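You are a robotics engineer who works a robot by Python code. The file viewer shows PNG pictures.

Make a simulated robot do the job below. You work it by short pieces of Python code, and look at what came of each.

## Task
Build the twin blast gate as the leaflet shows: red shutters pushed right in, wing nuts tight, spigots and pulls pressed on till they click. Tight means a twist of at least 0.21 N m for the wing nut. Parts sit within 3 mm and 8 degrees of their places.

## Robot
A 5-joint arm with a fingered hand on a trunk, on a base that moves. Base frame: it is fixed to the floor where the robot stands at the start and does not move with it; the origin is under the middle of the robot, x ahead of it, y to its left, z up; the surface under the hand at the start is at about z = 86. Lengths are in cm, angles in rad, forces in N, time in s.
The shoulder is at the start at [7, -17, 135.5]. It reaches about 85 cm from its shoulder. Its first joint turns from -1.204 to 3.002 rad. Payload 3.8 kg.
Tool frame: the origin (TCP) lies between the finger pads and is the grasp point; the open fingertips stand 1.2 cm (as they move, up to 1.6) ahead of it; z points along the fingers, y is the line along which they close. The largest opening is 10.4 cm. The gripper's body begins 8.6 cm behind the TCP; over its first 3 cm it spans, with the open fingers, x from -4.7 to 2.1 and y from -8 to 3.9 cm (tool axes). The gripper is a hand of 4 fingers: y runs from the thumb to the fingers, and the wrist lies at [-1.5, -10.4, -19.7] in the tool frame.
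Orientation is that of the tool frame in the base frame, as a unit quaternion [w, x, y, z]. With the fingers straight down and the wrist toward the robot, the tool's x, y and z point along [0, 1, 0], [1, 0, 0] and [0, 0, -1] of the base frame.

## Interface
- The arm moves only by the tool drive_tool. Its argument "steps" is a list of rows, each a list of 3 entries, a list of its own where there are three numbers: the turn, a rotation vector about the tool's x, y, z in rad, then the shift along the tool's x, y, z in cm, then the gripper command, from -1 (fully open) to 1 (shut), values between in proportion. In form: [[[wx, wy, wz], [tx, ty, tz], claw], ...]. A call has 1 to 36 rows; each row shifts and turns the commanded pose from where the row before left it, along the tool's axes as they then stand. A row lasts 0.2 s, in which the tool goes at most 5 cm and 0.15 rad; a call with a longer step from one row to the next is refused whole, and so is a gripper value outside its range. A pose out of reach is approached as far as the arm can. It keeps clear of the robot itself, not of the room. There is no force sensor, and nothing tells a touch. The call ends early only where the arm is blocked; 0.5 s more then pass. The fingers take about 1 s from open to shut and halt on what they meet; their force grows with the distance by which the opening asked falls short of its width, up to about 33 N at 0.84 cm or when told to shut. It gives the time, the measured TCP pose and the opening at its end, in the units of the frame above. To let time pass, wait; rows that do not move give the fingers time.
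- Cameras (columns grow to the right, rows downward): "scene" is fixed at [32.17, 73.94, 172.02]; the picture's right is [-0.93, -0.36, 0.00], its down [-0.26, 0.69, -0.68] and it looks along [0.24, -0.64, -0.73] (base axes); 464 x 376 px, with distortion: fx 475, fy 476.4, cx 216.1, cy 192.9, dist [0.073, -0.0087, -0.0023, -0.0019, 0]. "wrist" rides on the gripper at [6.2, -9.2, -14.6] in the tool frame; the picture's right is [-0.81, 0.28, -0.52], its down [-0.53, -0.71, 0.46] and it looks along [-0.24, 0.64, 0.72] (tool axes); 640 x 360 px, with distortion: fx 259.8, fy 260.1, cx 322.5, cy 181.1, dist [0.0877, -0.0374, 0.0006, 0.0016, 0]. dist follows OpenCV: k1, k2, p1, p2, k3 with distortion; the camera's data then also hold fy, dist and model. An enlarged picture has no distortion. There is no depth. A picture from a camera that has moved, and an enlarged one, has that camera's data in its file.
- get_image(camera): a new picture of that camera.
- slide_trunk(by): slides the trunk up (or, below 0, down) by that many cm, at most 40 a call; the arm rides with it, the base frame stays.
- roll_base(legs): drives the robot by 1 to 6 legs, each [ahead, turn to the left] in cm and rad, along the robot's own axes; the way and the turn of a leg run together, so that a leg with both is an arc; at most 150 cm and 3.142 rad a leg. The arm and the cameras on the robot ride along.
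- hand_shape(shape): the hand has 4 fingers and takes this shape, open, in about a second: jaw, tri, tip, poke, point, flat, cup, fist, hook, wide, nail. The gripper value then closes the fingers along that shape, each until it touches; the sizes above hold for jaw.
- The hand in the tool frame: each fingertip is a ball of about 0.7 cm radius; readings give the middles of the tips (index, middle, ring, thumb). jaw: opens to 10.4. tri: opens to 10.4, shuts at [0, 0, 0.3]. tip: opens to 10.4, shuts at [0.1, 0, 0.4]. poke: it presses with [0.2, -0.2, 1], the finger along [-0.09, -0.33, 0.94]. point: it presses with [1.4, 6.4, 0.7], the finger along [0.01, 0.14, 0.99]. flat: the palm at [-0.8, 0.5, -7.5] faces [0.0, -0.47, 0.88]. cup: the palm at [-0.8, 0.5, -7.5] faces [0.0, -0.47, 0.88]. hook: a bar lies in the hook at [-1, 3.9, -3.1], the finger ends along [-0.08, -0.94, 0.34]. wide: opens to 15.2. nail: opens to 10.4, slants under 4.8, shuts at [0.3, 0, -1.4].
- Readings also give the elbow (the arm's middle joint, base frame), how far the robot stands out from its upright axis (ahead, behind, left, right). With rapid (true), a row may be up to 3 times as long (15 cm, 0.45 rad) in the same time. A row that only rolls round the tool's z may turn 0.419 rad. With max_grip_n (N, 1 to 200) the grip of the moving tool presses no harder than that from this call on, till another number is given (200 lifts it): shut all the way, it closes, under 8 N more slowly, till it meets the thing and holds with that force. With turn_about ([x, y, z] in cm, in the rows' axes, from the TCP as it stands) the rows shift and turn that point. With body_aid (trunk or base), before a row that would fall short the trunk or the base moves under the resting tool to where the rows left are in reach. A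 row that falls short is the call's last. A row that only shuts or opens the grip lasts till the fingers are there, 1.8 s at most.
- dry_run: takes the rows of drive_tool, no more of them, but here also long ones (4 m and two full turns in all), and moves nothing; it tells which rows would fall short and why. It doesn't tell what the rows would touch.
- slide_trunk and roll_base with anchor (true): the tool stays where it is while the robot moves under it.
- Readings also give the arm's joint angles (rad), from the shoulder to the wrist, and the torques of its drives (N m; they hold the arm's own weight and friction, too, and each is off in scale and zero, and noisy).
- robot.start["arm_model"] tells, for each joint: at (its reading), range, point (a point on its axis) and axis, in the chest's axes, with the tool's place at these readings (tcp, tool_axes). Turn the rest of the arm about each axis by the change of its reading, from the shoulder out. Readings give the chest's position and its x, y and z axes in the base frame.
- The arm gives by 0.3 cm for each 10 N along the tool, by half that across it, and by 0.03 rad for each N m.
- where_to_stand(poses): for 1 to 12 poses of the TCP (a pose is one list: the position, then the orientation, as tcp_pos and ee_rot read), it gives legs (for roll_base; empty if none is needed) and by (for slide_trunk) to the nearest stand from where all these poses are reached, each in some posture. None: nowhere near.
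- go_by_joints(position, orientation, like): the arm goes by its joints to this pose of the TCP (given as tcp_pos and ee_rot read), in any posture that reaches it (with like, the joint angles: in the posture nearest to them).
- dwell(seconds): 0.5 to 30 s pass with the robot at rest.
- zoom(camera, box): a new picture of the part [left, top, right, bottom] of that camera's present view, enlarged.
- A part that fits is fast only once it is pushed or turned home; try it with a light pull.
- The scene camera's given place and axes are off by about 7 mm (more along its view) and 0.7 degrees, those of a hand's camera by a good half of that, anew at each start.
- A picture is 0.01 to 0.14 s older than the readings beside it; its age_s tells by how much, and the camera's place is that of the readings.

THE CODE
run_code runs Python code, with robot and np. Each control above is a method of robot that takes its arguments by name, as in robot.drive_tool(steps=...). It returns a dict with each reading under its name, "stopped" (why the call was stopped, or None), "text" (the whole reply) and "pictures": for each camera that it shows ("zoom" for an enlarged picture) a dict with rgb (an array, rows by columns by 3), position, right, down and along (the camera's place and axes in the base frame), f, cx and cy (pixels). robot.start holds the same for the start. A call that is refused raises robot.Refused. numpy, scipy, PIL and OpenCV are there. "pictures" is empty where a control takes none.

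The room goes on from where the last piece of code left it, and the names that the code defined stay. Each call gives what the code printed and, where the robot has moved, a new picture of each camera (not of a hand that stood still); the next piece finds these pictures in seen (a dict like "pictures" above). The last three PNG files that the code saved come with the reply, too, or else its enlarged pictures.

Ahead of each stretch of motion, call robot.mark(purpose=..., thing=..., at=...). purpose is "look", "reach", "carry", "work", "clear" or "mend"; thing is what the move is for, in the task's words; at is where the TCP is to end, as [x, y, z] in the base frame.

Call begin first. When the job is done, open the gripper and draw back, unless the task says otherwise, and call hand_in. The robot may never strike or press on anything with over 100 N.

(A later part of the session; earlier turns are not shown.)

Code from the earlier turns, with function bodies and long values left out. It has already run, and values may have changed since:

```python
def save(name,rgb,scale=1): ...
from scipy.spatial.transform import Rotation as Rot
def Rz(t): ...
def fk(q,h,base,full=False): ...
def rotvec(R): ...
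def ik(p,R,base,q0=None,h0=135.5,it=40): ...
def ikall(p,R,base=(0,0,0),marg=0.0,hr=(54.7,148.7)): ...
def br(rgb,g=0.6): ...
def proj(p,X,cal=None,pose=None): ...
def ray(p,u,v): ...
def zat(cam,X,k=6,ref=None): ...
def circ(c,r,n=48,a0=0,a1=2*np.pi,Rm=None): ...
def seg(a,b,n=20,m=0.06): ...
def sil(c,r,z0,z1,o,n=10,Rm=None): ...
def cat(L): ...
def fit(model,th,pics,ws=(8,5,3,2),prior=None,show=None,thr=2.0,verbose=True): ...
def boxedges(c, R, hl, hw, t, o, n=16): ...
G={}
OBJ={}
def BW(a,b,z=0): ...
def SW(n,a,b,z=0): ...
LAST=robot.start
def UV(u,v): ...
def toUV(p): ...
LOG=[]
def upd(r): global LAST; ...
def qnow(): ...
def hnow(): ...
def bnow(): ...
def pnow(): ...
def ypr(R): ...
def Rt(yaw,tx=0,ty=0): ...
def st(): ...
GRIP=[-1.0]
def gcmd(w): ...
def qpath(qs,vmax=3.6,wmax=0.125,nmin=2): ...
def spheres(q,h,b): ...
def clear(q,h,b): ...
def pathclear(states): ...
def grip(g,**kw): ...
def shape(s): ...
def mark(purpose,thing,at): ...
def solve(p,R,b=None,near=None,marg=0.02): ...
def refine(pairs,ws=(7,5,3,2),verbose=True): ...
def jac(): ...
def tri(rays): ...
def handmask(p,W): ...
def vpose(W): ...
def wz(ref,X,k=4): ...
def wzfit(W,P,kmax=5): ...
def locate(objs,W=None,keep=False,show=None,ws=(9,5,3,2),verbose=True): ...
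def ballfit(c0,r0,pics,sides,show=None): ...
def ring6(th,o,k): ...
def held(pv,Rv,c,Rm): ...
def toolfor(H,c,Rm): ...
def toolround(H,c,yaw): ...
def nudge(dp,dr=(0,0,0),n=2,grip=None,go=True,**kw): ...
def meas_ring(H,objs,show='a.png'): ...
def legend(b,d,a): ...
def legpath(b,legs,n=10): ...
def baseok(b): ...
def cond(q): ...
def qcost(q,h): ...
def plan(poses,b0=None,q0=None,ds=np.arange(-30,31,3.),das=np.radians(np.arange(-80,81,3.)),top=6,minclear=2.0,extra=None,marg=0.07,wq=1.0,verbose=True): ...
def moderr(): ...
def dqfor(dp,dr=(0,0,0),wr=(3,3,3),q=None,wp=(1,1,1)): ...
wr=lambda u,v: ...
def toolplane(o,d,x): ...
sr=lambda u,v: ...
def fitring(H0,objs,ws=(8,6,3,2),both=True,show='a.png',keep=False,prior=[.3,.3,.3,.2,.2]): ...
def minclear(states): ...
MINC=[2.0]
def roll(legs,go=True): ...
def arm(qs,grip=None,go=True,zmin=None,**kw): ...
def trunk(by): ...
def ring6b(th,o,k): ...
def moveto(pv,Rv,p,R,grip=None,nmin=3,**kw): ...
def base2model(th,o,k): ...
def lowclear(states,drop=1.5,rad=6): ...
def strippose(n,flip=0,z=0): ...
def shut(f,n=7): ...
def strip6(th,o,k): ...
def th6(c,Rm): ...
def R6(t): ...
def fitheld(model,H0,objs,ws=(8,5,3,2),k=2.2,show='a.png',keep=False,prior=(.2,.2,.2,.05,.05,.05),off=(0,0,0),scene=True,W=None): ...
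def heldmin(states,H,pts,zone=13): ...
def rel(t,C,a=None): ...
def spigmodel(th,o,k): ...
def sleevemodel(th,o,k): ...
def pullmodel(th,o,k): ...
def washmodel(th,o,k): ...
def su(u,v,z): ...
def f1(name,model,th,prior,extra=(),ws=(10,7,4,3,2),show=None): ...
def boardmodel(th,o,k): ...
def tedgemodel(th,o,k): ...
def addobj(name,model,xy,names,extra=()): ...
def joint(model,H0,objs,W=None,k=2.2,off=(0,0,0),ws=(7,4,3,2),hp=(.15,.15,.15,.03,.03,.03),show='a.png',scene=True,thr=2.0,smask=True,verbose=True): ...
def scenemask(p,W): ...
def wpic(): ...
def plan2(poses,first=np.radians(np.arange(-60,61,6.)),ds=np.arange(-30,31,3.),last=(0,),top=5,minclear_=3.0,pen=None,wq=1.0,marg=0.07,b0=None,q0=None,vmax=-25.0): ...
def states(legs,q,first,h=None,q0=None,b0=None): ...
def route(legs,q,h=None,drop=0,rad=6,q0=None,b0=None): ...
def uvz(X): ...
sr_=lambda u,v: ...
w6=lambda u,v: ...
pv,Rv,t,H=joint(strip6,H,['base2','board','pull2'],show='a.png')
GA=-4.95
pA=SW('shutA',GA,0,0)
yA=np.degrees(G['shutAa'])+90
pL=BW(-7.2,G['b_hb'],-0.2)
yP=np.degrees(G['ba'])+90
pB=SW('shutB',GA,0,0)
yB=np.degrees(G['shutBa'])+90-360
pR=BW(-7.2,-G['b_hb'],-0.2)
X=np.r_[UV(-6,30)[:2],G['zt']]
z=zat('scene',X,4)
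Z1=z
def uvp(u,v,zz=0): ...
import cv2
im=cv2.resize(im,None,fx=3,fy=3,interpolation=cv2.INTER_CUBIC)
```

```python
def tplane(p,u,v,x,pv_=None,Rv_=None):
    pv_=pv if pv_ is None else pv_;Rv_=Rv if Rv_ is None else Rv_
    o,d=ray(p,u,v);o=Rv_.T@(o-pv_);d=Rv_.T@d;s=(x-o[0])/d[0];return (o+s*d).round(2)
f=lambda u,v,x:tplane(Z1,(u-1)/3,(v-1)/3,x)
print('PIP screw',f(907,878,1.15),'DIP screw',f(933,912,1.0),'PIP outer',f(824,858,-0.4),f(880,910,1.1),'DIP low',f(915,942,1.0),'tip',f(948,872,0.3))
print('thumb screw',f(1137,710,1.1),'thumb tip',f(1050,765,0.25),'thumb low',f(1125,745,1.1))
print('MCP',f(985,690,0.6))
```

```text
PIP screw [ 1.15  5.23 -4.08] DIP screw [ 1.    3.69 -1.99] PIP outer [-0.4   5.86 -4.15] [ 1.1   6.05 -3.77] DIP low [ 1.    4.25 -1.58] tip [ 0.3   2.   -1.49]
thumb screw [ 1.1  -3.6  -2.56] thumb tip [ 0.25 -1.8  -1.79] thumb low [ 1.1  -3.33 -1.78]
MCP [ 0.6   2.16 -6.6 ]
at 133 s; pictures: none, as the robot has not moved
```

```python
b0=bnow()
for d in(0,5):
  for a in(-36,-30,-24,-18,-12,-6,0,6,12,18):
    b=legend(legend(b0,d,0),0,np.radians(a));s='d%d a%3d '%(d,a)
    for nm,p,R in(('A',pA,Rt(yA)),('R',pR,Rt(yP)),('L',pL,Rt(yP)),('B',pB,Rt(yB))):
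        o=ikall(p,R,b,marg=0.05)
        s+=nm+':'+(' '.join('%s h%.0f c%.1f'%(np.round(q,1),h,cond(q)[0]) for q,h in o[:1]) or '-')+' | '
    print(s)
```

```text
d0 a-36 A:- | R:- | L:- | B:- | 
d0 a-30 A:- | R:- | L:- | B:- | 
d0 a-24 A:[ 0.2  0.3  1.9 -1.5  0.6] h126 c3.9 | R:- | L:- | B:[ 0.1  0.6  1.7 -1.9  1.8] h129 c1.9 | 
d0 a-18 A:[ 0.   0.4  1.7 -1.2  0.7] h135 c2.3 | R:- | L:- | B:[ 0.   0.6  1.4 -1.6  1.9] h141 c1.1 | 
d0 a-12 A:[-0.1  0.5  1.6 -1.1  0.9] h140 c1.8 | R:- | L:- | B:[-0.   0.6  1.  -1.3  2. ] h148 c0.8 | 
d0 a -6 A:[-0.2  0.6  1.5 -0.9  1.1] h143 c1.5 | R:[-0.7  2.2  2.3 -0.1  1.5] h120 c1.4 | L:- | B:- | 
d0 a  0 A:[-0.3  0.6  1.5 -0.9  1.2] h145 c1.3 | R:[-0.9  2.   2.2 -0.2  1.3] h127 c0.9 | L:[-0.5  2.4  2.3  0.   1.9] h111 c3.2 | B:- | 
d0 a  6 A:- | R:[-1.   1.8  2.2 -0.2  1.1] h131 c0.7 | L:[-0.8  2.2  2.3 -0.2  1.6] h121 c1.2 | B:- | 
d0 a 12 A:- | R:[-1.   1.6  2.1 -0.2  1. ] h135 c0.6 | L:[-0.9  1.9  2.3 -0.3  1.4] h127 c0.8 | B:- | 
d0 a 18 A:[-0.7  0.9  1.5 -0.8  1.9] h145 c1.4 | R:[-1.1  1.4  2.  -0.1  0.9] h139 c0.6 | L:[-1.   1.7  2.2 -0.3  1.3] h132 c0.7 | B:- | 
d5 a-36 A:- | R:- | L:- | B:- | 
d5 a-30 A:[ 0.1  0.3  2.  -1.5  0.5] h126 c4.5 | R:- | L:- | B:- | 
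d5 a-24 A:[-0.   0.4  1.8 -1.2  0.6] h135 c2.7 | R:- | L:- | B:[-0.   0.6  1.5 -1.7  1.8] h138 c1.0 | 
d5 a-18 A:[-0.1  0.5  1.7 -1.1  0.8] h139 c2.0 | R:- | L:- | B:[-0.1  0.6  1.2 -1.4  2. ] h146 c0.7 | 
d5 a-12 A:[-0.2  0.5  1.6 -1.   1. ] h142 c1.6 | R:[-0.7  2.3  2.4 -0.1  1.4] h119 c1.9 | L:- | B:- | 
d5 a -6 A:- | R:[-0.9  2.   2.4 -0.2  1.2] h126 c1.1 | L:- | B:- | 
d5 a  0 A:- | R:[-1.   1.8  2.3 -0.2  1.1] h130 c0.8 | L:- | B:- | 
d5 a  6 A:[-0.7  0.9  1.7 -0.9  1.7] h142 c1.3 | R:[-1.1  1.6  2.2 -0.2  1. ] h134 c0.7 | L:[-0.9  2.   2.4 -0.4  1.4] h125 c1.2 | B:- | 
d5 a 12 A:- | R:[-1.1  1.4  2.1 -0.2  0.9] h138 c0.5 | L:[-1.   1.7  2.3 -0.4  1.2] h130 c0.9 | B:- | 
d5 a 18 A:- | R:- | L:[-1.   1.5  2.2 -0.4  1.1] h134 c0.8 | B:- |
at 133 s; pictures: none, as the robot has not moved
```

```python
print('ring',f(785,725,-3.3),f(828,765,-2.0),'mid',f(840,812,-1.6),f(850,812,-1.0))
(qA,hA),=ikall(pA,Rt(yA),bnow(),marg=0.05)
print(qA,hA,LAST['trunk travel left (down, up)'])
Q=qpath(np.vstack([qnow(),qA]),3.0,0.12)
for q in Q:
    p,R=fk(q,147.8,bnow());print(toUV(p).round(1),'z %.1f'%(p[2]-G['zt']),ypr(R).round(0),minclear([(q,147.8,bnow())]))
```

```text
ring [-3.3   3.03 -4.11] [-2.    3.37 -4.  ] mid [-1.6   3.35 -2.96] [-1.    4.01 -3.75]
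[-0.288  0.632  1.462 -0.862  1.228] 145.07367796772294 [-74.8, 19.2]
[ 3.  16.9] z 23.0 [72. -1. -0.] (np.float64(21.72487945966038), 'leaflet')
[ 2.7 17.9] z 23.0 [70. -2. -1.] (np.float64(20.748502750740972), 'leaflet')
[ 2.1 20. ] z 23.0 [65. -3. -4.] (np.float64(18.84570339060011), 'leaflet')
[ 1.2 22.5] z 22.9 [59. -5. -6.] (np.float64(16.47981753607783), 'leaflet')
[-0.1 24.8] z 22.8 [53. -6. -8.] (np.float64(14.248817826343023), 'leaflet')
[-1.5 26.9] z 22.5 [ 47.  -8. -10.] (np.float64(12.163852705473843), 'leaflet')
[-3.  28.7] z 22.1 [ 40. -10. -11.] (np.float64(10.235468132891523), 'leaflet')
[-4.7 30.2] z 21.5 [ 34. -12. -11.] (np.float64(8.472298940603308), 'leaflet')
[-6.4 31.4] z 20.7 [ 27. -13. -11.] (np.float64(6.881818836546403), 'leaflet')
[-8.1 32.2] z 19.6 [ 20. -14. -10.] (np.float64(5.4716022095470755), 'leaflet')
[-9.7 32.6] z 18.2 [ 13. -15.  -9.] (np.float64(4.249466396945802), 'leaflet')
[-11.   32.6] z 16.5 [  6. -15.  -8.] (np.float64(3.224590312772903), 'leaflet')
[-12.1  32.2] z 14.5 [ -1. -14.  -6.] (np.float64(2.4086078908664654), 'leaflet')
[-12.8  31.3] z 12.2 [ -8. -12.  -4.] (np.float64(1.8168566317070645), 'leaflet')
[-13.   30.1] z 9.7 [-15. -10.  -3.] (np.float64(1.4696741096970158), 'leaflet')
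[-12.7  28.5] z 7.2 [-21.  -7.  -2.] (np.float64(1.3902454591320135), 'leaflet')
[-11.8  26.7] z 4.9 [-26.  -4.  -1.] (np.float64(1.5501865970329622), 'leaflet')
[-11.   25.3] z 3.3 [-29.  -1.  -0.] (np.float64(1.8064826269051593), 'leaflet')
[-10.5  24.6] z 2.5 [-31.  -0.  -0.] (np.float64(1.9728842215177775), 'leaflet')
at 133 s; pictures: none, as the robot has not moved
```

```python
def line(p1,R1,q0=None,b=None,n=16,via=None,tilt=None):
    """joint list along a straight (or bezier by via) xy line with slerped orientation; z follows"""
    q=qnow() if q0 is None else q0;b=bnow() if b is None else b;h=hnow();p0,R0=fk(q,h,b);out=[];rv=rotvec(R1@R0.T)
    for s in np.linspace(0,1,n+1)[1:]:
        xy=p0[:2]*(1-s)+p1[:2]*s if via is None else p0[:2]*(1-s)**2+2*s*(1-s)*np.array(via)[:2]+p1[:2]*s*s
        R=Rot.from_rotvec(rv*s).as_matrix()@R0
        if tilt is not None: R=R@Rot.from_rotvec(np.radians(np.r_[tilt,0])*np.sin(np.pi*s)).as_matrix()
        q,h,e=ik(np.r_[xy,p0[2]],R,b,q,h)
        if e>0.05: print('line: no ik at',round(s,2),e)
        out.append(q.copy())
    return np.array(out)
def showq(Q,h,b=None,step=1):
    b=bnow() if b is None else b
    for q in Q[::step]:
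        p,R=fk(q,h,b);m,who=minclear([(q,h,b)]);print(toUV(p).round(1),'z %.1f'%(p[2]-G['zt']),ypr(R).round(0),q.round(2),'%.1f'%m,who)
Q=line(pA,Rt(yA));showq(Q,148.3)
```

```text
line: no ik at 0.88 4.96630365806757
line: no ik at 0.94 14.912388055701784
line: no ik at 1.0 44.14806099530043
[ 2.1 17.4] z 22.7 [65. -1. -0.] [-0.92  1.83  1.95  0.06  1.24] 20.7 leaflet
[ 1.3 17.8] z 21.9 [59. -1.  0.] [-0.92  1.78  1.96 -0.02  1.28] 19.5 leaflet
[ 0.4 18.3] z 21.3 [53. -1.  0.] [-0.92  1.73  1.97 -0.09  1.33] 18.3 sandbelt
[-0.4 18.8] z 20.7 [46. -1.  0.] [-0.92  1.69  1.97 -0.16  1.38] 17.3 sandbelt
[-1.2 19.3] z 20.2 [40. -1.  0.] [-0.92  1.66  1.98 -0.24  1.43] 16.3 leaflet
[-2.1 19.8] z 19.9 [33. -1.  0.] [-0.91  1.63  1.99 -0.31  1.49] 15.4 leaflet
[-2.9 20.3] z 19.6 [27. -1.  0.] [-0.91  1.6   2.   -0.39  1.56] 14.6 leaflet
[-3.7 20.8] z 19.4 [21. -1.  0.] [-0.92  1.59  2.01 -0.47  1.64] 13.9 leaflet
[-4.6 21.2] z 19.3 [14. -0.  0.] [-0.93  1.59  2.02 -0.54  1.73] 13.2 leaflet
[-5.4 21.7] z 19.3 [ 8. -0.  0.] [-0.94  1.61  2.03 -0.62  1.84] 12.7 leaflet
[-6.3 22.2] z 19.4 [ 1. -0.  0.] [-0.98  1.66  2.03 -0.69  1.97] 12.2 leaflet
[-7.1 22.7] z 19.3 [-5. -0.  0.] [-1.03  1.73  2.03 -0.75  2.15] 11.7 leaflet
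[-7.9 23.2] z 18.8 [-11.  -0.   0.] [-1.11  1.83  2.02 -0.81  2.36] 11.0 leaflet
[-6.5 26.3] z 19.9 [-18.  -4.   3.] [-1.15  1.96  1.98 -0.85  2.61] 9.3 leaflet
[-3.3 31.3] z 22.7 [-25.  -9.  10.] [-1.15  2.09  1.92 -0.88  2.88] 7.0 leaflet
[-2.4 30.5] z 26.6 [-24. -22.   6.] [-1.15  2.15  2.07 -1.25  2.85] 10.7 leaflet
at 133 s; pictures: none, as the robot has not moved
```

```python
def jline(q1,q0=None,b=None,n=20,bulge=(0,0,0),wz=0.3,wq=6.0,zf=None):
    """joint line from q0 to q1 whose TCP is drawn to the straight line (plus bulge*sin), tilt left free"""
    q0=qnow() if q0 is None else np.array(q0);b=bnow() if b is None else b;h=130.;p0=fk(q0,h,b)[0];p1=fk(q1,h,b)[0];out=[]
    for s in np.linspace(0,1,n+1)[1:]:
        qn=q0*(1-s)+q1*s;pt=p0*(1-s)+p1*s+np.array(bulge)*np.sin(np.pi*s)
        if zf is not None: pt[2]=p0[2]+(p1[2]-p0[2])*zf(s)
        q=qn.copy();Wp=np.array([1,1,wz])
        for _ in range(8):
            p,R,pts,axs=fk(q,h,b,True);J=np.cross(axs,p-pts).T
            q=q+np.linalg.lstsq(np.vstack([J*Wp[:,None],wq*np.eye(5)]),np.r_[(pt-p)*Wp,wq*(qn-q)],rcond=None)[0]
        out.append(q)
    return np.array(out)
Q=jline(qA,zf=lambda s:s**1.5);showq(Q,148.3)
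```

```text
[ 2.3 17.3] z 22.9 [67. -2. -0.] [-0.91  1.81  1.94  0.09  1.2 ] 20.5 sandbelt
[ 1.7 17.7] z 22.3 [63. -4. -0.] [-0.9   1.74  1.94  0.05  1.21] 18.6 sandbelt
[ 1.  18.1] z 21.7 [58. -5. -0.] [-0.89  1.67  1.94  0.01  1.21] 16.9 sandbelt
[ 0.3 18.5] z 21.1 [53. -6. -0.] [-0.87  1.6   1.94 -0.03  1.21] 15.3 sandbelt
[-0.4 18.9] z 20.4 [48. -7.  0.] [-0.86  1.53  1.94 -0.07  1.21] 14.1 sandbelt
[-1.  19.3] z 19.7 [43. -8.  0.] [-0.84  1.46  1.93 -0.11  1.22] 13.3 sandbelt
[-1.7 19.7] z 18.9 [38. -9.  1.] [-0.82  1.38  1.92 -0.16  1.22] 12.8 sandbelt
[-2.4 20.1] z 18.1 [ 32. -10.   2.] [-0.79  1.31  1.91 -0.2   1.22] 13.0 sandbelt
[-3.1 20.5] z 17.1 [ 26. -11.   3.] [-0.77  1.23  1.9  -0.25  1.22] 13.5 sandbelt
[-3.8 20.9] z 16.0 [ 21. -11.   4.] [-0.73  1.15  1.88 -0.3   1.23] 12.7 leaflet
[-4.5 21.3] z 14.9 [ 15. -11.   4.] [-0.7   1.08  1.86 -0.35  1.23] 11.6 leaflet
[-5.2 21.7] z 13.6 [  9. -11.   5.] [-0.66  1.01  1.83 -0.4   1.23] 10.5 leaflet
[-5.8 22.1] z 12.2 [  3. -10.   6.] [-0.62  0.94  1.8  -0.46  1.23] 9.4 leaflet
[-6.5 22.5] z 10.8 [-2. -9.  6.] [-0.58  0.87  1.76 -0.52  1.23] 8.3 leaflet
[-7.2 22.9] z 9.4 [-8. -8.  6.] [-0.53  0.82  1.72 -0.58  1.23] 7.1 leaflet
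[-7.8 23.2] z 8.0 [-13.  -6.   5.] [-0.49  0.77  1.68 -0.64  1.23] 6.0 leaflet
[-8.5 23.6] z 6.6 [-18.  -5.   4.] [-0.44  0.73  1.63 -0.7   1.23] 5.0 leaflet
[-9.2 23.9] z 5.3 [-22.  -3.   3.] [-0.39  0.69  1.58 -0.76  1.23] 4.0 leaflet
[-9.8 24.3] z 4.1 [-26.  -2.   2.] [-0.34  0.66  1.52 -0.81  1.23] 3.1 leaflet
[-10.5  24.6] z 3.0 [-31.  -0.  -0.] [-0.29  0.63  1.46 -0.86  1.23] 2.2 leaflet
at 133 s; pictures: none, as the robot has not moved
```

```python
mark('clear','right spacer strip',pnow()+[0,0,18.7])
robot_r=upd(robot.drive_tool(steps=[[[0,0,0],[0,0,0],gcmd(4.1)]]*3));GRIP[0]=gcmd(4.1);st()
trunk(18.7);st()
z=zat('scene',BW(0,0,0.5),4);save('b.png',br(z['rgb']),2)
```

```text
t 134.4 tcp [ 46.65 -13.95  90.53] ypr [71.584 -1.168 -0.043] w 4.15 q [-0.923  1.878  1.946  0.127  1.199] h 129.6 base [-1.32   1.1   23.648] moderr [ 0.091 -0.016 -0.103] [ 0.001 -0.001 -0.002] tq [7.65 7.74 0.43 0.25 0.25]
t 137.1 tcp [ 46.6  -13.85 109.18] ypr [71.584 -1.168 -0.043] w 4.15 q [-0.925  1.876  1.948  0.124  1.196] h 148.25 base [-1.24   1.02  23.648] moderr [ 0.07   0.188 -0.017] [ 0.002 -0.001 -0.002] tq [8.06 8.14 0.46 0.37 0.3 ]
at 137 s; pictures: scene, wrist, b.png
```

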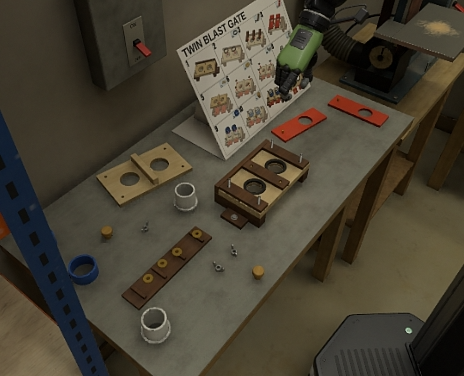

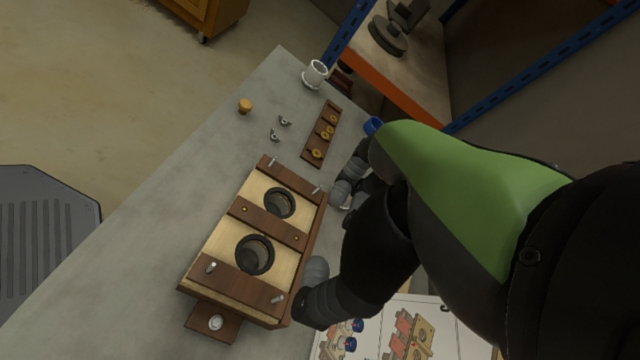

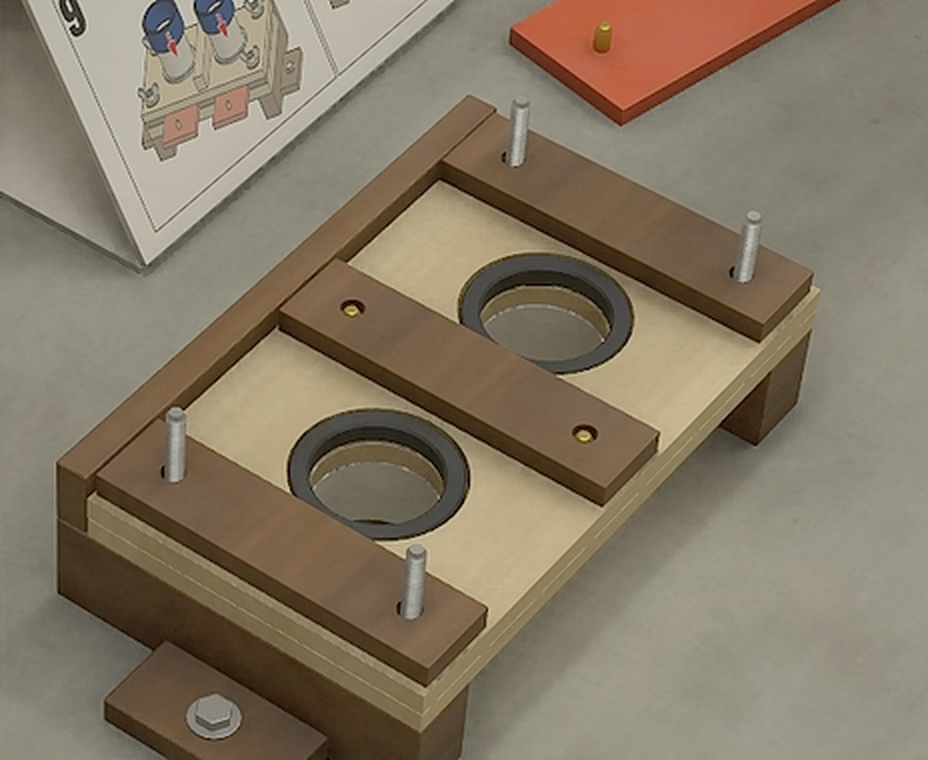

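```python
pv,Rv=locate(['base2','board','pull2','spigF'],show='a.png');W=locate.W;print(pv,ypr(Rv))
STR={}
for nm,bb in(('R',-G['b_sb']),('M',0),('L',G['b_sb'])):
    c=BW(0,bb,0);pics=[wz(W,c,4),zat('scene',c,5)]
    out=fit(strip6,np.r_[c,0,0,G['ba']],pics,ws=(6,4,3,2),prior=[0.3,0.3,0.02,0.002,0.002,0.05],show='b.png' if nm=='R' else None)
    t=out[0] if isinstance(out,tuple) else out
    STR[nm]=t;print(nm,rel(t,c))
```

```text
vis [ 46.449 -14.013 109.205] [71.7   -1.07   0.067] adj [ 0.459 -1.405  0.45  -0.055 -0.024  0.015] n [('base2', 295), ('board', 200), ('pull2', 60), ('spigF', 126)] med 0.23 inl 0.96
[ 46.449 -14.013 109.205] [71.7   -1.07   0.067]
fit [ 46.646 -14.183  90.862  -0.002   0.001  -0.311] n 409 med 0.16 inl 0.89
R ('off(a,b,z)', array([ 0.09 , -0.025,  0.013]), 'tilt', array([-0.136,  0.011]), 'yaw', np.float64(0.19))
fit [49.249 -5.926 90.856  0.    -0.001 -0.314] n 416 med 0.12 inl 0.98
M ('off(a,b,z)', array([ 0.016, -0.076,  0.008]), 'tilt', array([ 0.023, -0.031]), 'yaw', np.float64(-0.02))
fit [51.986  2.478 90.856  0.    -0.001 -0.314] n 413 med 0.15 inl 0.91
L ('off(a,b,z)', array([0.023, 0.056, 0.008]), 'tilt', array([ 0.027, -0.038]), 'yaw', np.float64(0.02))
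at 137 s; pictures: a.png, b.png
```

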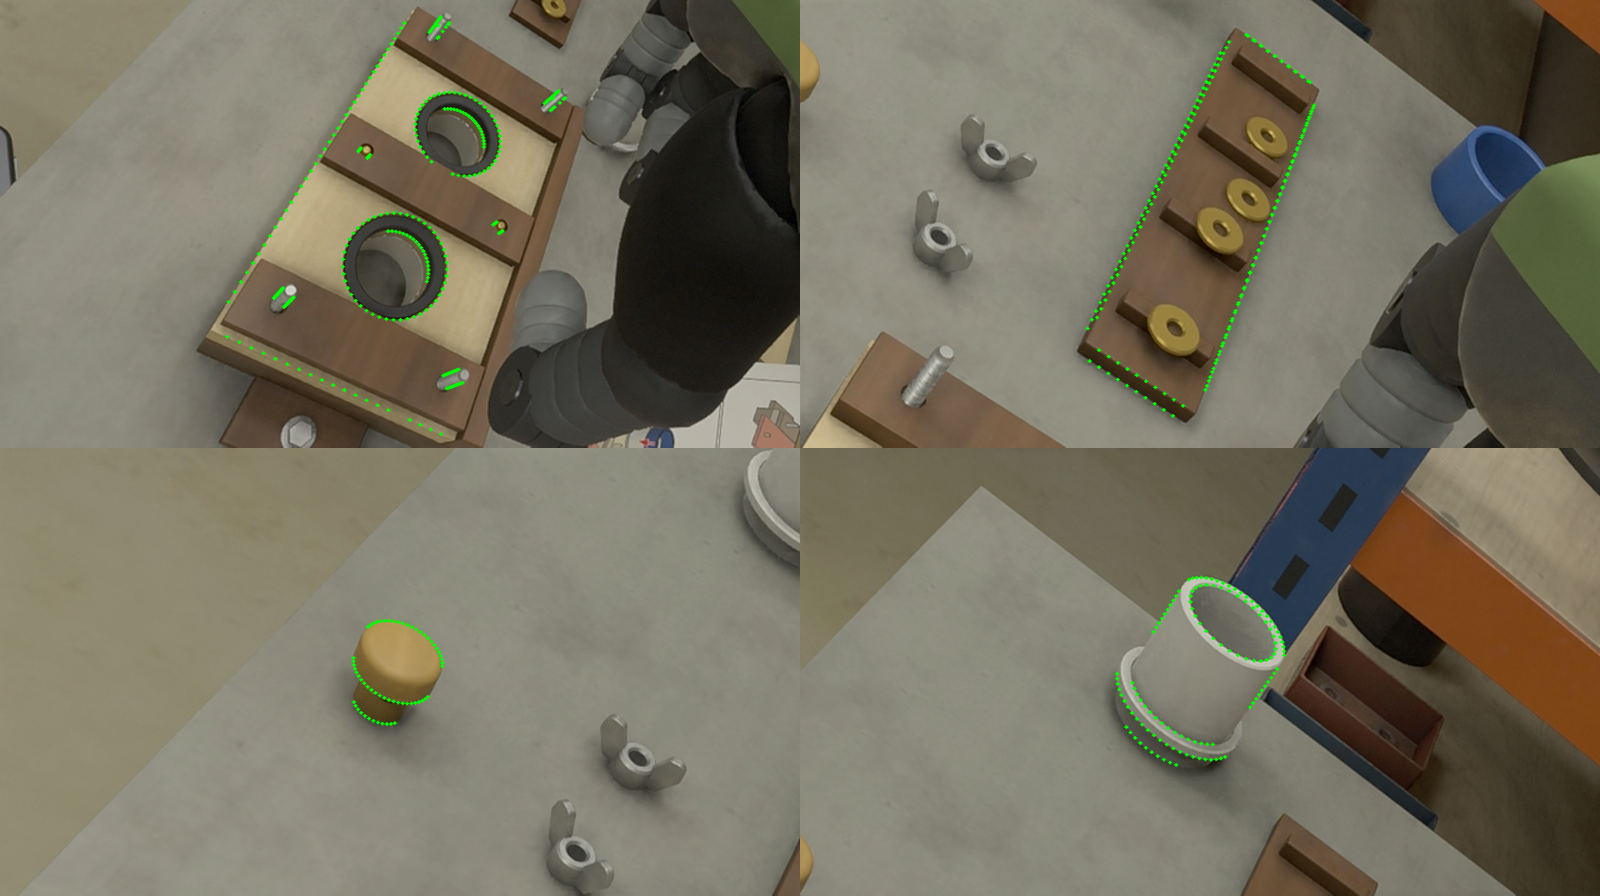

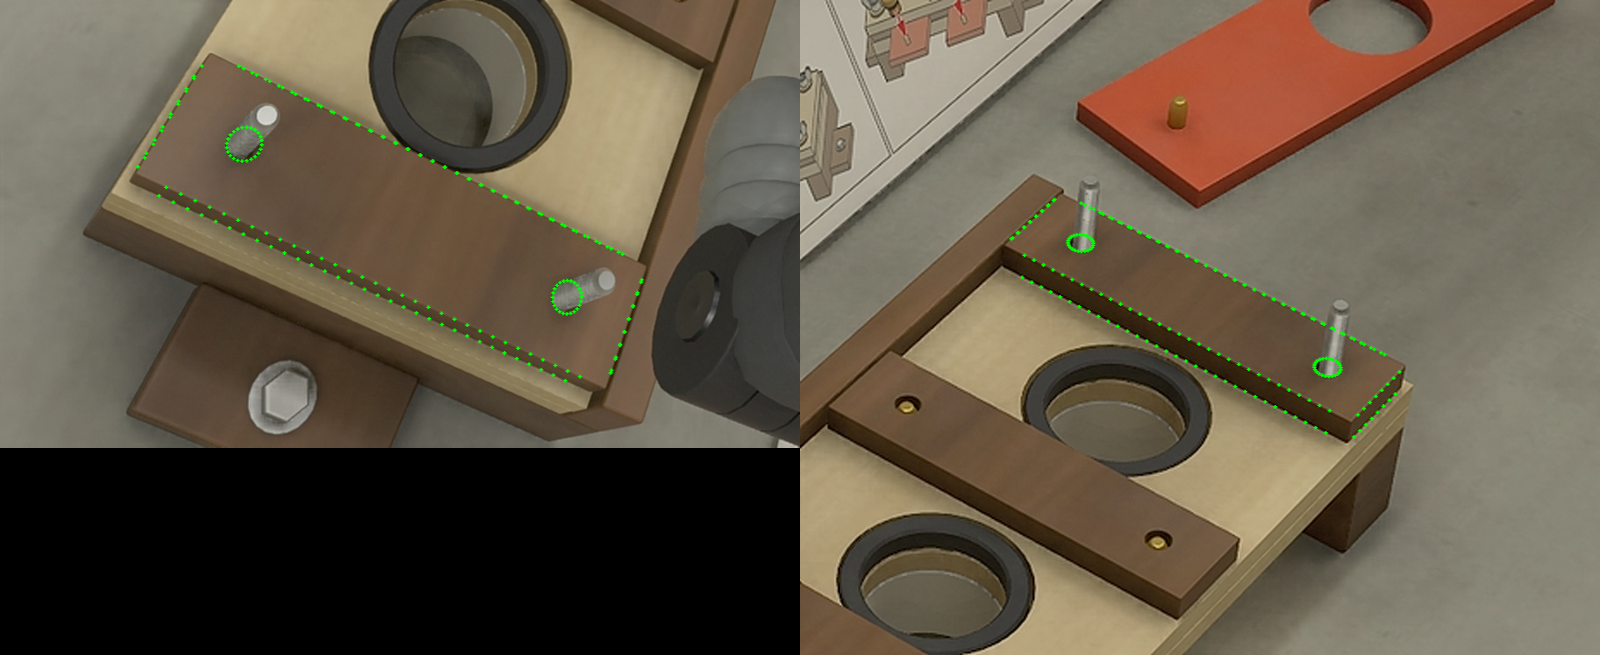

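```python
def studs(o,z0=1.1,z1=2.95): return [sil(BW(t*G['b_sa'],s*G['b_sb']),G['b_rs'],z0,z1,o,12) for s in(1,-1) for t in(1,-1)]
def asm3model(th,o,k):
    L=studs(o)+[seg(BW(-6.005,-10.5),BW(-6.005,10.5),40)]
    for nm,t in STR.items():
        R=Rz(t[5]);c=np.r_[t[:2],G['bz']+G['s_t']];Wf=lambda a,b,z=0:c+R@[a,b,z]
        for s in(1,-1): L.append(seg(Wf(-5.885,s*1.459),Wf(5.885,s*1.459),24))
        L.append(seg(Wf(-5.885,-1.459),Wf(-5.885,1.459),8,0.12))
    return cat(L)
OBJ['asm3']=(asm3model,['bx','by','bz'])
def shut6(th,o,k):
    c=np.array(th[:3]);R=R6(th);hl,hw,t,ha,rh,pa=[G[n] for n in('h_hl','h_hw','h_t','h_ha','h_rh','h_pa')];top=c+R@[0,0,t];pc=top+R@[pa,0,0]
    return cat(boxedges(top,R,hl,hw,t,o)+[circ(top+R@[ha,0,0],rh,40,Rm=R),sil(pc,0.3,0.1,0.7,o,4,Rm=R)])
Q=jline(qA,zf=lambda s:s**1.5)
mark('reach','red shutter',pA)
arm(Q,grip=gcmd(6.8));st()
pv,Rv=locate(['shutA','asm3'],show='a.png');print(pv,ypr(Rv),pA,yA)
z=zat('scene',pA+[0,0,2],5);save('b.png',br(z['rgb']),2)
```

```text
t 140.9 tcp [ 50.04 -28.84  88.91] ypr [-30.254   0.042   0.156] w 6.73 q [-0.283  0.63   1.459 -0.86   1.223] h 148.26 base [-1.26   1.05  23.648] moderr [0.015 0.17  0.038] [0.002 0.001 0.002] tq [3.3  9.49 3.64 0.17 0.2 ]
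vis [ 50.171 -28.985  88.918] [-30.277  -0.065   0.241] adj [-0.21  -1.992  0.659  0.108 -0.065 -0.133] n [('shutA', 127), ('asm3', 29)] med 0.24 inl 0.96
[ 50.171 -28.985  88.918] [-30.277  -0.065   0.241] [ 49.802 -29.055  85.681] -30.527706257280713
at 141 s; pictures: scene, wrist, a.png, b.png
```

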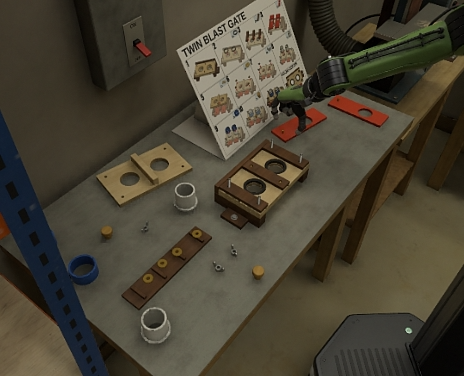

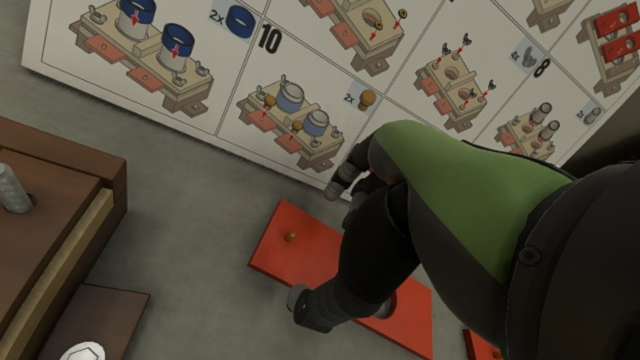

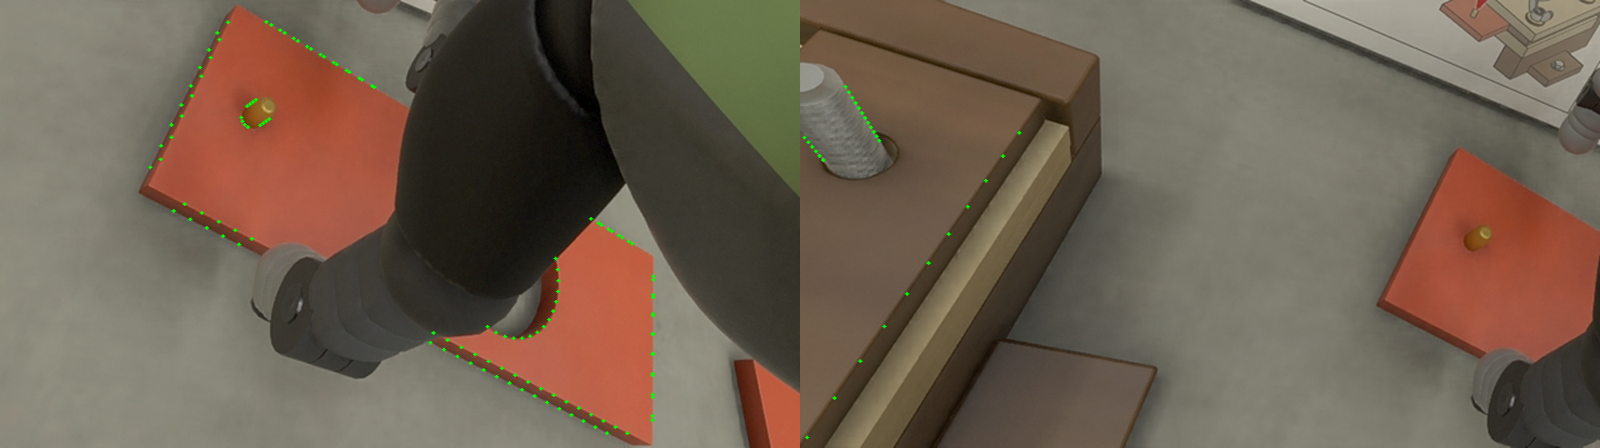

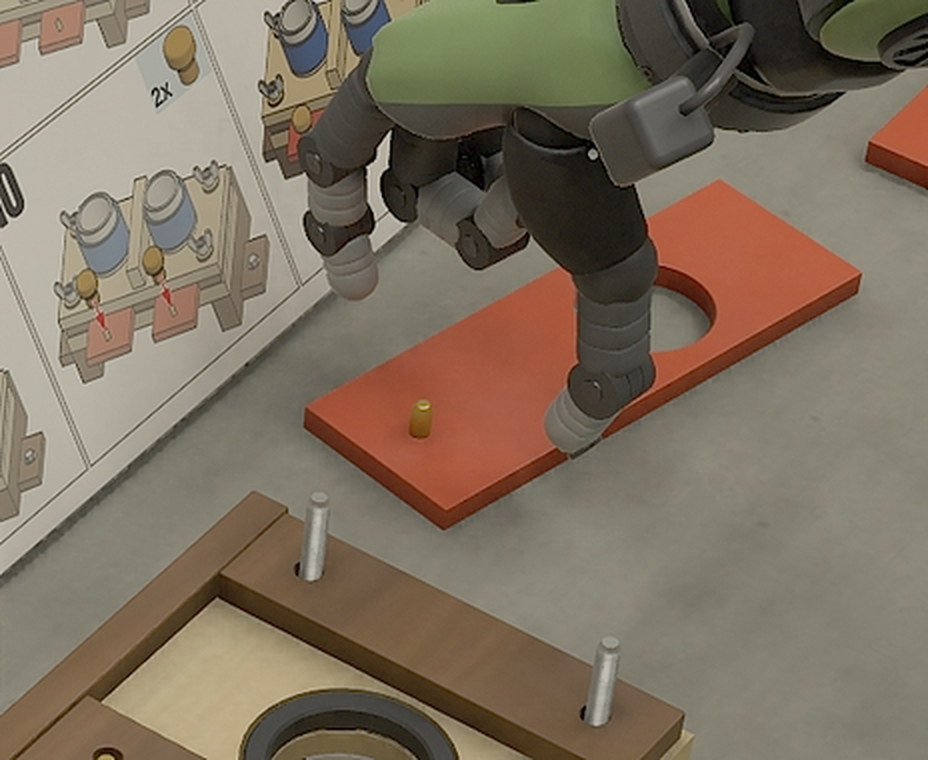

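```python
print(LAST['fingertips'])
pA[2]=G['zt']+0.0
dz=moveto(pv,Rv,pA,Rt(yA),grip=gcmd(5.95),nmin=3);st();print(dz,LAST['fingertips'])
pv,Rv=locate(['shutA','asm3']);ft=np.array(LAST['fingertips']);T=ft[[0,3]]@Rv.T+pv
Rs=Rz(G['shutAa']);print('tips in shutter frame',((T-SW('shutA',0,0,0))@Rs).round(2),T[:,2]-G['zt'])
```

```text
[[0.08, 4.12, 0.02], [-0.86, -0.42, -4.8], [-2.47, -0.68, -5.46], [-0.09, -4.23, -0.02]]
t 141.9 tcp [ 49.72 -28.99  89.18] ypr [-30.766  -0.156   0.043] w 6.1 q [-0.3    0.641  1.482 -0.873  1.243] h 148.25 base [-1.27   1.04  23.648] moderr [ 0.011  0.227 -0.06 ] [-0.  0.  0.] tq [3.08 9.59 3.78 0.22 0.24]
-3.328994208683156 [[0.01, 3.26, -0.42], [-0.9, -0.25, -4.83], [-2.4, -0.7, -5.73], [-0.01, -3.44, -0.49]]
vis [ 49.792 -29.191  89.213] [-30.784  -0.114   0.141] adj [ 0.17  -2.04   0.712  0.051 -0.093 -0.111] n [('shutA', 111), ('asm3', 24)] med 0.19 inl 0.98
tips in shutter frame [[-4.82  3.32  3.76]
 [-4.83 -3.38  3.82]] [3.759 3.815]
at 142 s; pictures: scene, wrist, 594_zoom.png, 595_zoom.png
```

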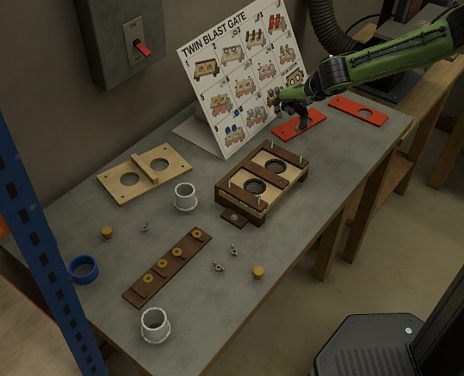

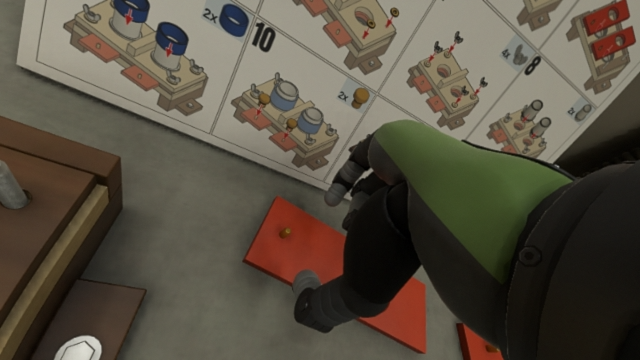

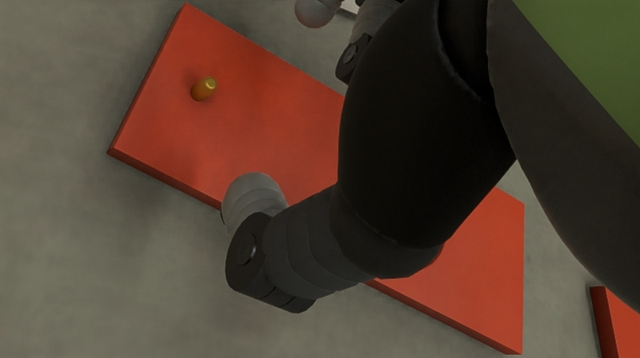

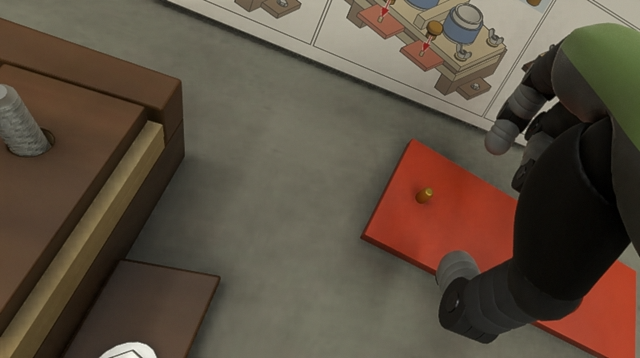

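```python
r=robot.get_image(camera='wrist');print({k:v for k,v in r.items() if k not in('pictures','text')})
z=zat('scene',pA+[0,0,3],6);save('b.png',br(z['rgb']),2)
```

```text
{'stopped': None, 'taken': ''}
at 142 s; pictures: b.png
```

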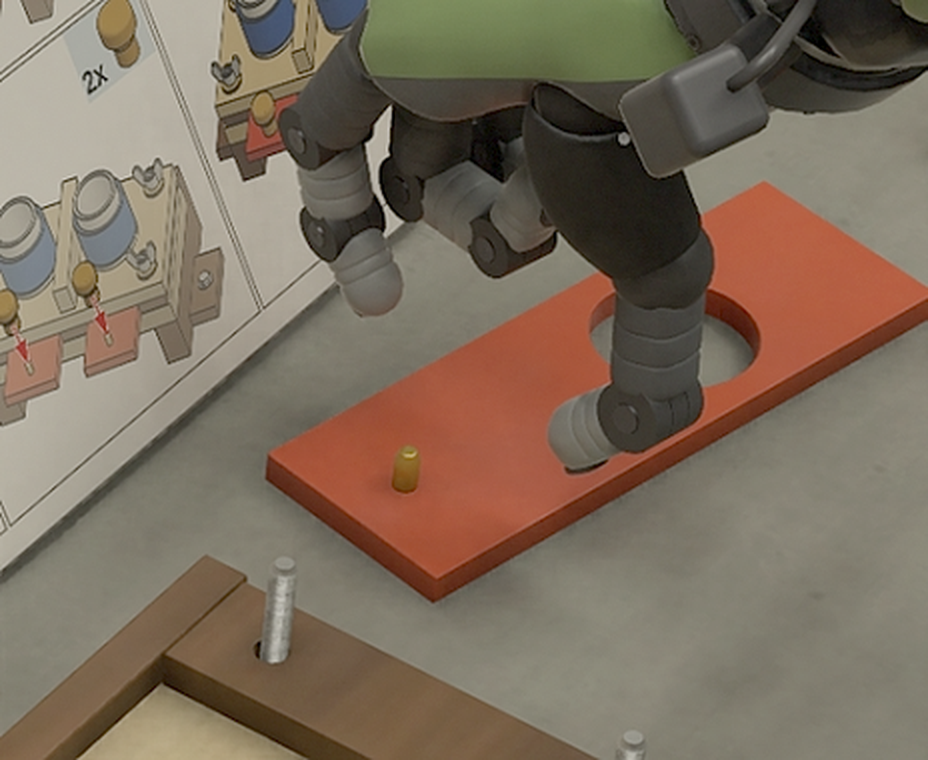

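```python
f=lambda u,v,x:tplane(z,(u-0.5)/2,(v-0.5)/2,x)
print('idx',f(372,285,0),'idx edge',f(403,285,0),'thumb',f(579,434,0),'edge',f(547,434,0),'nail',f(566,469,0.0),f(360,316,0))
print('px/cm',2*z['f']/np.linalg.norm(np.array(z['position'])-pv))
```

```text
idx [ 0.    3.21 -0.29] idx edge [-0.    2.27 -0.87] thumb [ 0.   -3.49 -0.25] edge [ 0.   -2.59  0.34] nail [ 0.   -3.29  0.9 ] [-0.    3.46  0.76]
px/cm 42.85708019628705
at 142 s; pictures: none, as the robot has not moved
```

```python
for r in LOG:
    if r.get('shape')=='nail' and r['grip_width']>4.5:
        ft=r['fingertips'];print(round(r['time_s'],1),'w',r['grip_width'],'gap %.2f'%(ft[0][1]-ft[3][1]),'z',ft[0][2],ft[3][2],'tcpz %.2f'%(r['tcp_pos'][2]-G['zt']))
```

```text
42.5 w 9.83 gap 11.40 z 0.31 0.21 tcpz 12.16
46.5 w 5.86 gap 7.37 z -0.63 -0.69 tcpz 12.13
47.5 w 5.5 gap 6.99 z -0.92 -0.94 tcpz 12.20
49.5 w 5.5 gap 6.99 z -0.92 -0.94 tcpz 0.25
50.8 w 5.28 gap 6.08 z -0.91 -1.28 tcpz 0.13
51.6 w 5.08 gap 6.21 z -1.25 -1.29 tcpz -0.26
52.7 w 5.01 gap 5.97 z -1.25 -1.24 tcpz -0.29
53.6 w 5.05 gap 5.97 z -1.25 -1.24 tcpz 1.09
55.5 w 5.05 gap 5.97 z -1.25 -1.24 tcpz 12.14
61.7 w 5.06 gap 6.01 z -1.25 -1.24 tcpz 12.09
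64.3 w 5.0 gap 5.91 z -1.38 -1.24 tcpz 10.17
65.4 w 5.0 gap 5.91 z -1.38 -1.24 tcpz 6.05
66.4 w 5.0 gap 5.91 z -1.38 -1.24 tcpz 6.32
67.2 w 5.0 gap 5.91 z -1.38 -1.24 tcpz 5.56
67.8 w 5.06 gap 5.93 z -1.24 -1.28 tcpz 4.78
68.9 w 5.5 gap 6.29 z -0.86 -1.03 tcpz 5.04
70.4 w 5.67 gap 7.19 z -0.72 -0.79 tcpz 12.92
73.0 w 5.67 gap 7.19 z -0.72 -0.79 tcpz 12.91
140.9 w 6.73 gap 8.35 z 0.02 -0.02 tcpz 3.03
141.9 w 6.1 gap 6.70 z -0.42 -0.49 tcpz 3.30
at 142 s; pictures: none, as the robot has not moved
```

```python
trunk(-2.0);st();print(LAST['fingertips'])
pv,Rv=locate(['shutA','asm3']);ft=np.array(LAST['fingertips']);T=ft[[0,3]]@Rv.T+pv
print('tips in shutter frame',((T-SW('shutA',0,0,0))@Rs).round(2))
z=zat('scene',pA+[0,0,2],6);save('b.png',br(z['rgb']),2)
```

```text
Traceback (most recent call last):
  File "code136", line 1, in <module>
    trunk(-2.0);st();print(LAST['fingertips'])
    ~~~~~^^^^^^
  File "code72", line 30, in trunk
    assert m>=min(MINC[0],m0-0.3),('trunk clearance',m,who)
           ^^^^^^^^^^^^^^^^^^^^^^
AssertionError: ('trunk clearance', np.float64(1.423115731116329), 'leaflet')
at 142 s; pictures: none, as the robot has not moved
```

```python
MINC[0]=0.3
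trunk(-2.0);st();print(LAST['fingertips'])
pv,Rv=locate(['shutA','asm3']);ft=np.array(LAST['fingertips']);T=ft[[0,3]]@Rv.T+pv
print('tips in shutter frame',((T-SW('shutA',0,0,0))@Rs).round(2))
z=zat('scene',pA+[0,0,2],6);save('b.png',br(z['rgb']),2)
```

```text
t 142.8 tcp [ 49.79 -29.11  87.11] ypr [-30.766  -0.156   0.043] w 5.89 q [-0.302  0.642  1.485 -0.876  1.244] h 146.25 base [-1.25   1.11  23.648] moderr [ 0.126  0.062 -0.165] [ 0.001 -0.001  0.001] tq [3.43 9.28 3.55 0.33 0.18]
[[0.06, 3.68, -0.58], [-0.84, -0.37, -4.72], [-2.5, -0.73, -5.63], [-0.02, -3.77, -0.61]]
vis [ 49.788 -29.214  87.322] [-30.769  -0.205   0.137] adj [-0.35  -1.419  0.572  0.164 -0.084 -0.115] n [('shutA', 109), ('asm3', 14)] med 0.22 inl 1.00
tips in shutter frame [[-4.85  3.75  2.03]
 [-4.8  -3.7   2.04]]
at 143 s; pictures: scene, wrist, b.png
```

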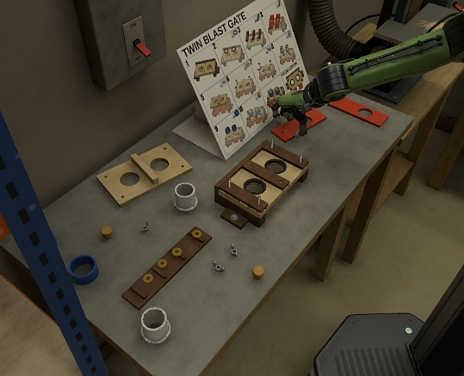

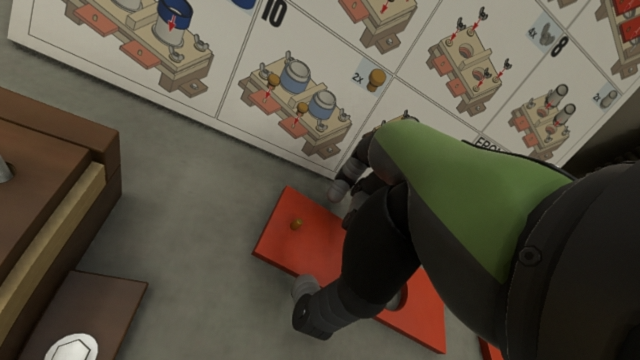

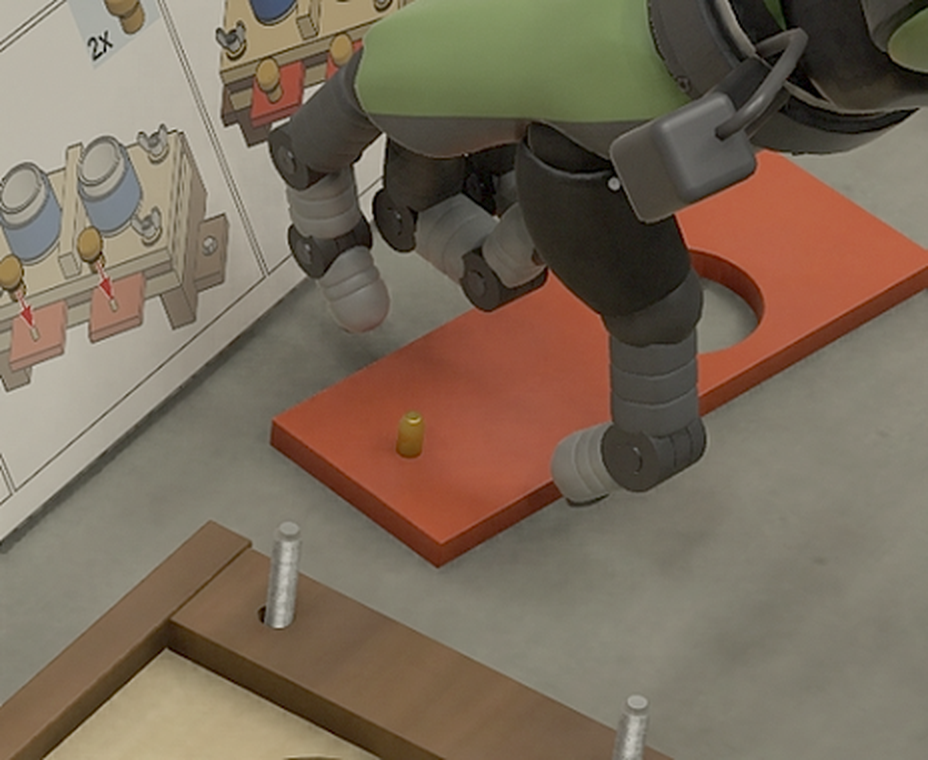

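```python
trunk(-1.42);st();print(LAST['fingertips'])
shut(20);st();print(LAST['fingertips'])
H0=held(pv+[0,0,-1.35],Rv,SW('shutA',0,0,0)*[1,1,0]+[0,0,G['zt']],Rs)
pv,Rv,t,H=joint(shut6,H0,['asm3','shutB'],off=(-3,0,0),show='a.png');print(t,np.degrees(t[3:]),G['shutAx'],G['shutAy'],np.degrees(G['shutAa']))
z=zat('scene',pA+[0,0,1],6);save('b.png',br(z['rgb']),2)
```

```text
t 143.7 tcp [ 49.69 -28.78  86.27] ypr [-30.666  -0.299  -0.17 ] w 5.88 q [-0.297  0.641  1.499 -0.895  1.236] h 144.8 base [-1.48  1.06 23.64] moderr [0.064 0.106 0.087] [-0.    -0.003 -0.001] tq [-0.37  4.34  1.68  0.06  0.16]
[[-0.03, 3.66, -0.61], [-0.84, -0.37, -4.72], [-2.45, -0.79, -5.51], [-0.19, -3.61, -0.67]]
t 145.6 tcp [ 49.78 -28.98  86.  ] ypr [-30.666  -0.299  -0.17 ] w 5.37 q [-0.298  0.642  1.489 -0.885  1.239] h 144.77 base [-1.29   1.12  23.648] moderr [0.015 0.095 0.042] [-0.    -0.002  0.001] tq [2.2  8.78 2.58 0.11 0.17]
[[0.09, 3.18, -0.94], [-0.87, -0.41, -5.36], [-2.52, -0.59, -6.09], [0.04, -3.44, -1.06]]
hand [ 49.874 -29.132  86.031] [-30.706  -0.295  -0.126] adj [ 0.154 -0.388 -0.402  0.069 -0.024 -0.079] | hold [-4.951 -0.049  0.184] moved [-0.145 -0.     0.104] [ 0.026  0.208 -0.584]
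  fit [('asm3', 9, 0.16)] [(82, 0.15), (111, 0.15)]
[ 47.304 -33.365  85.858  -0.001  -0.     -2.092] [  -0.082   -0.026 -119.881] 47.287561640142684 -33.319074894118316 -120.52770625728071
at 146 s; pictures: scene, wrist, a.png, b.png
```

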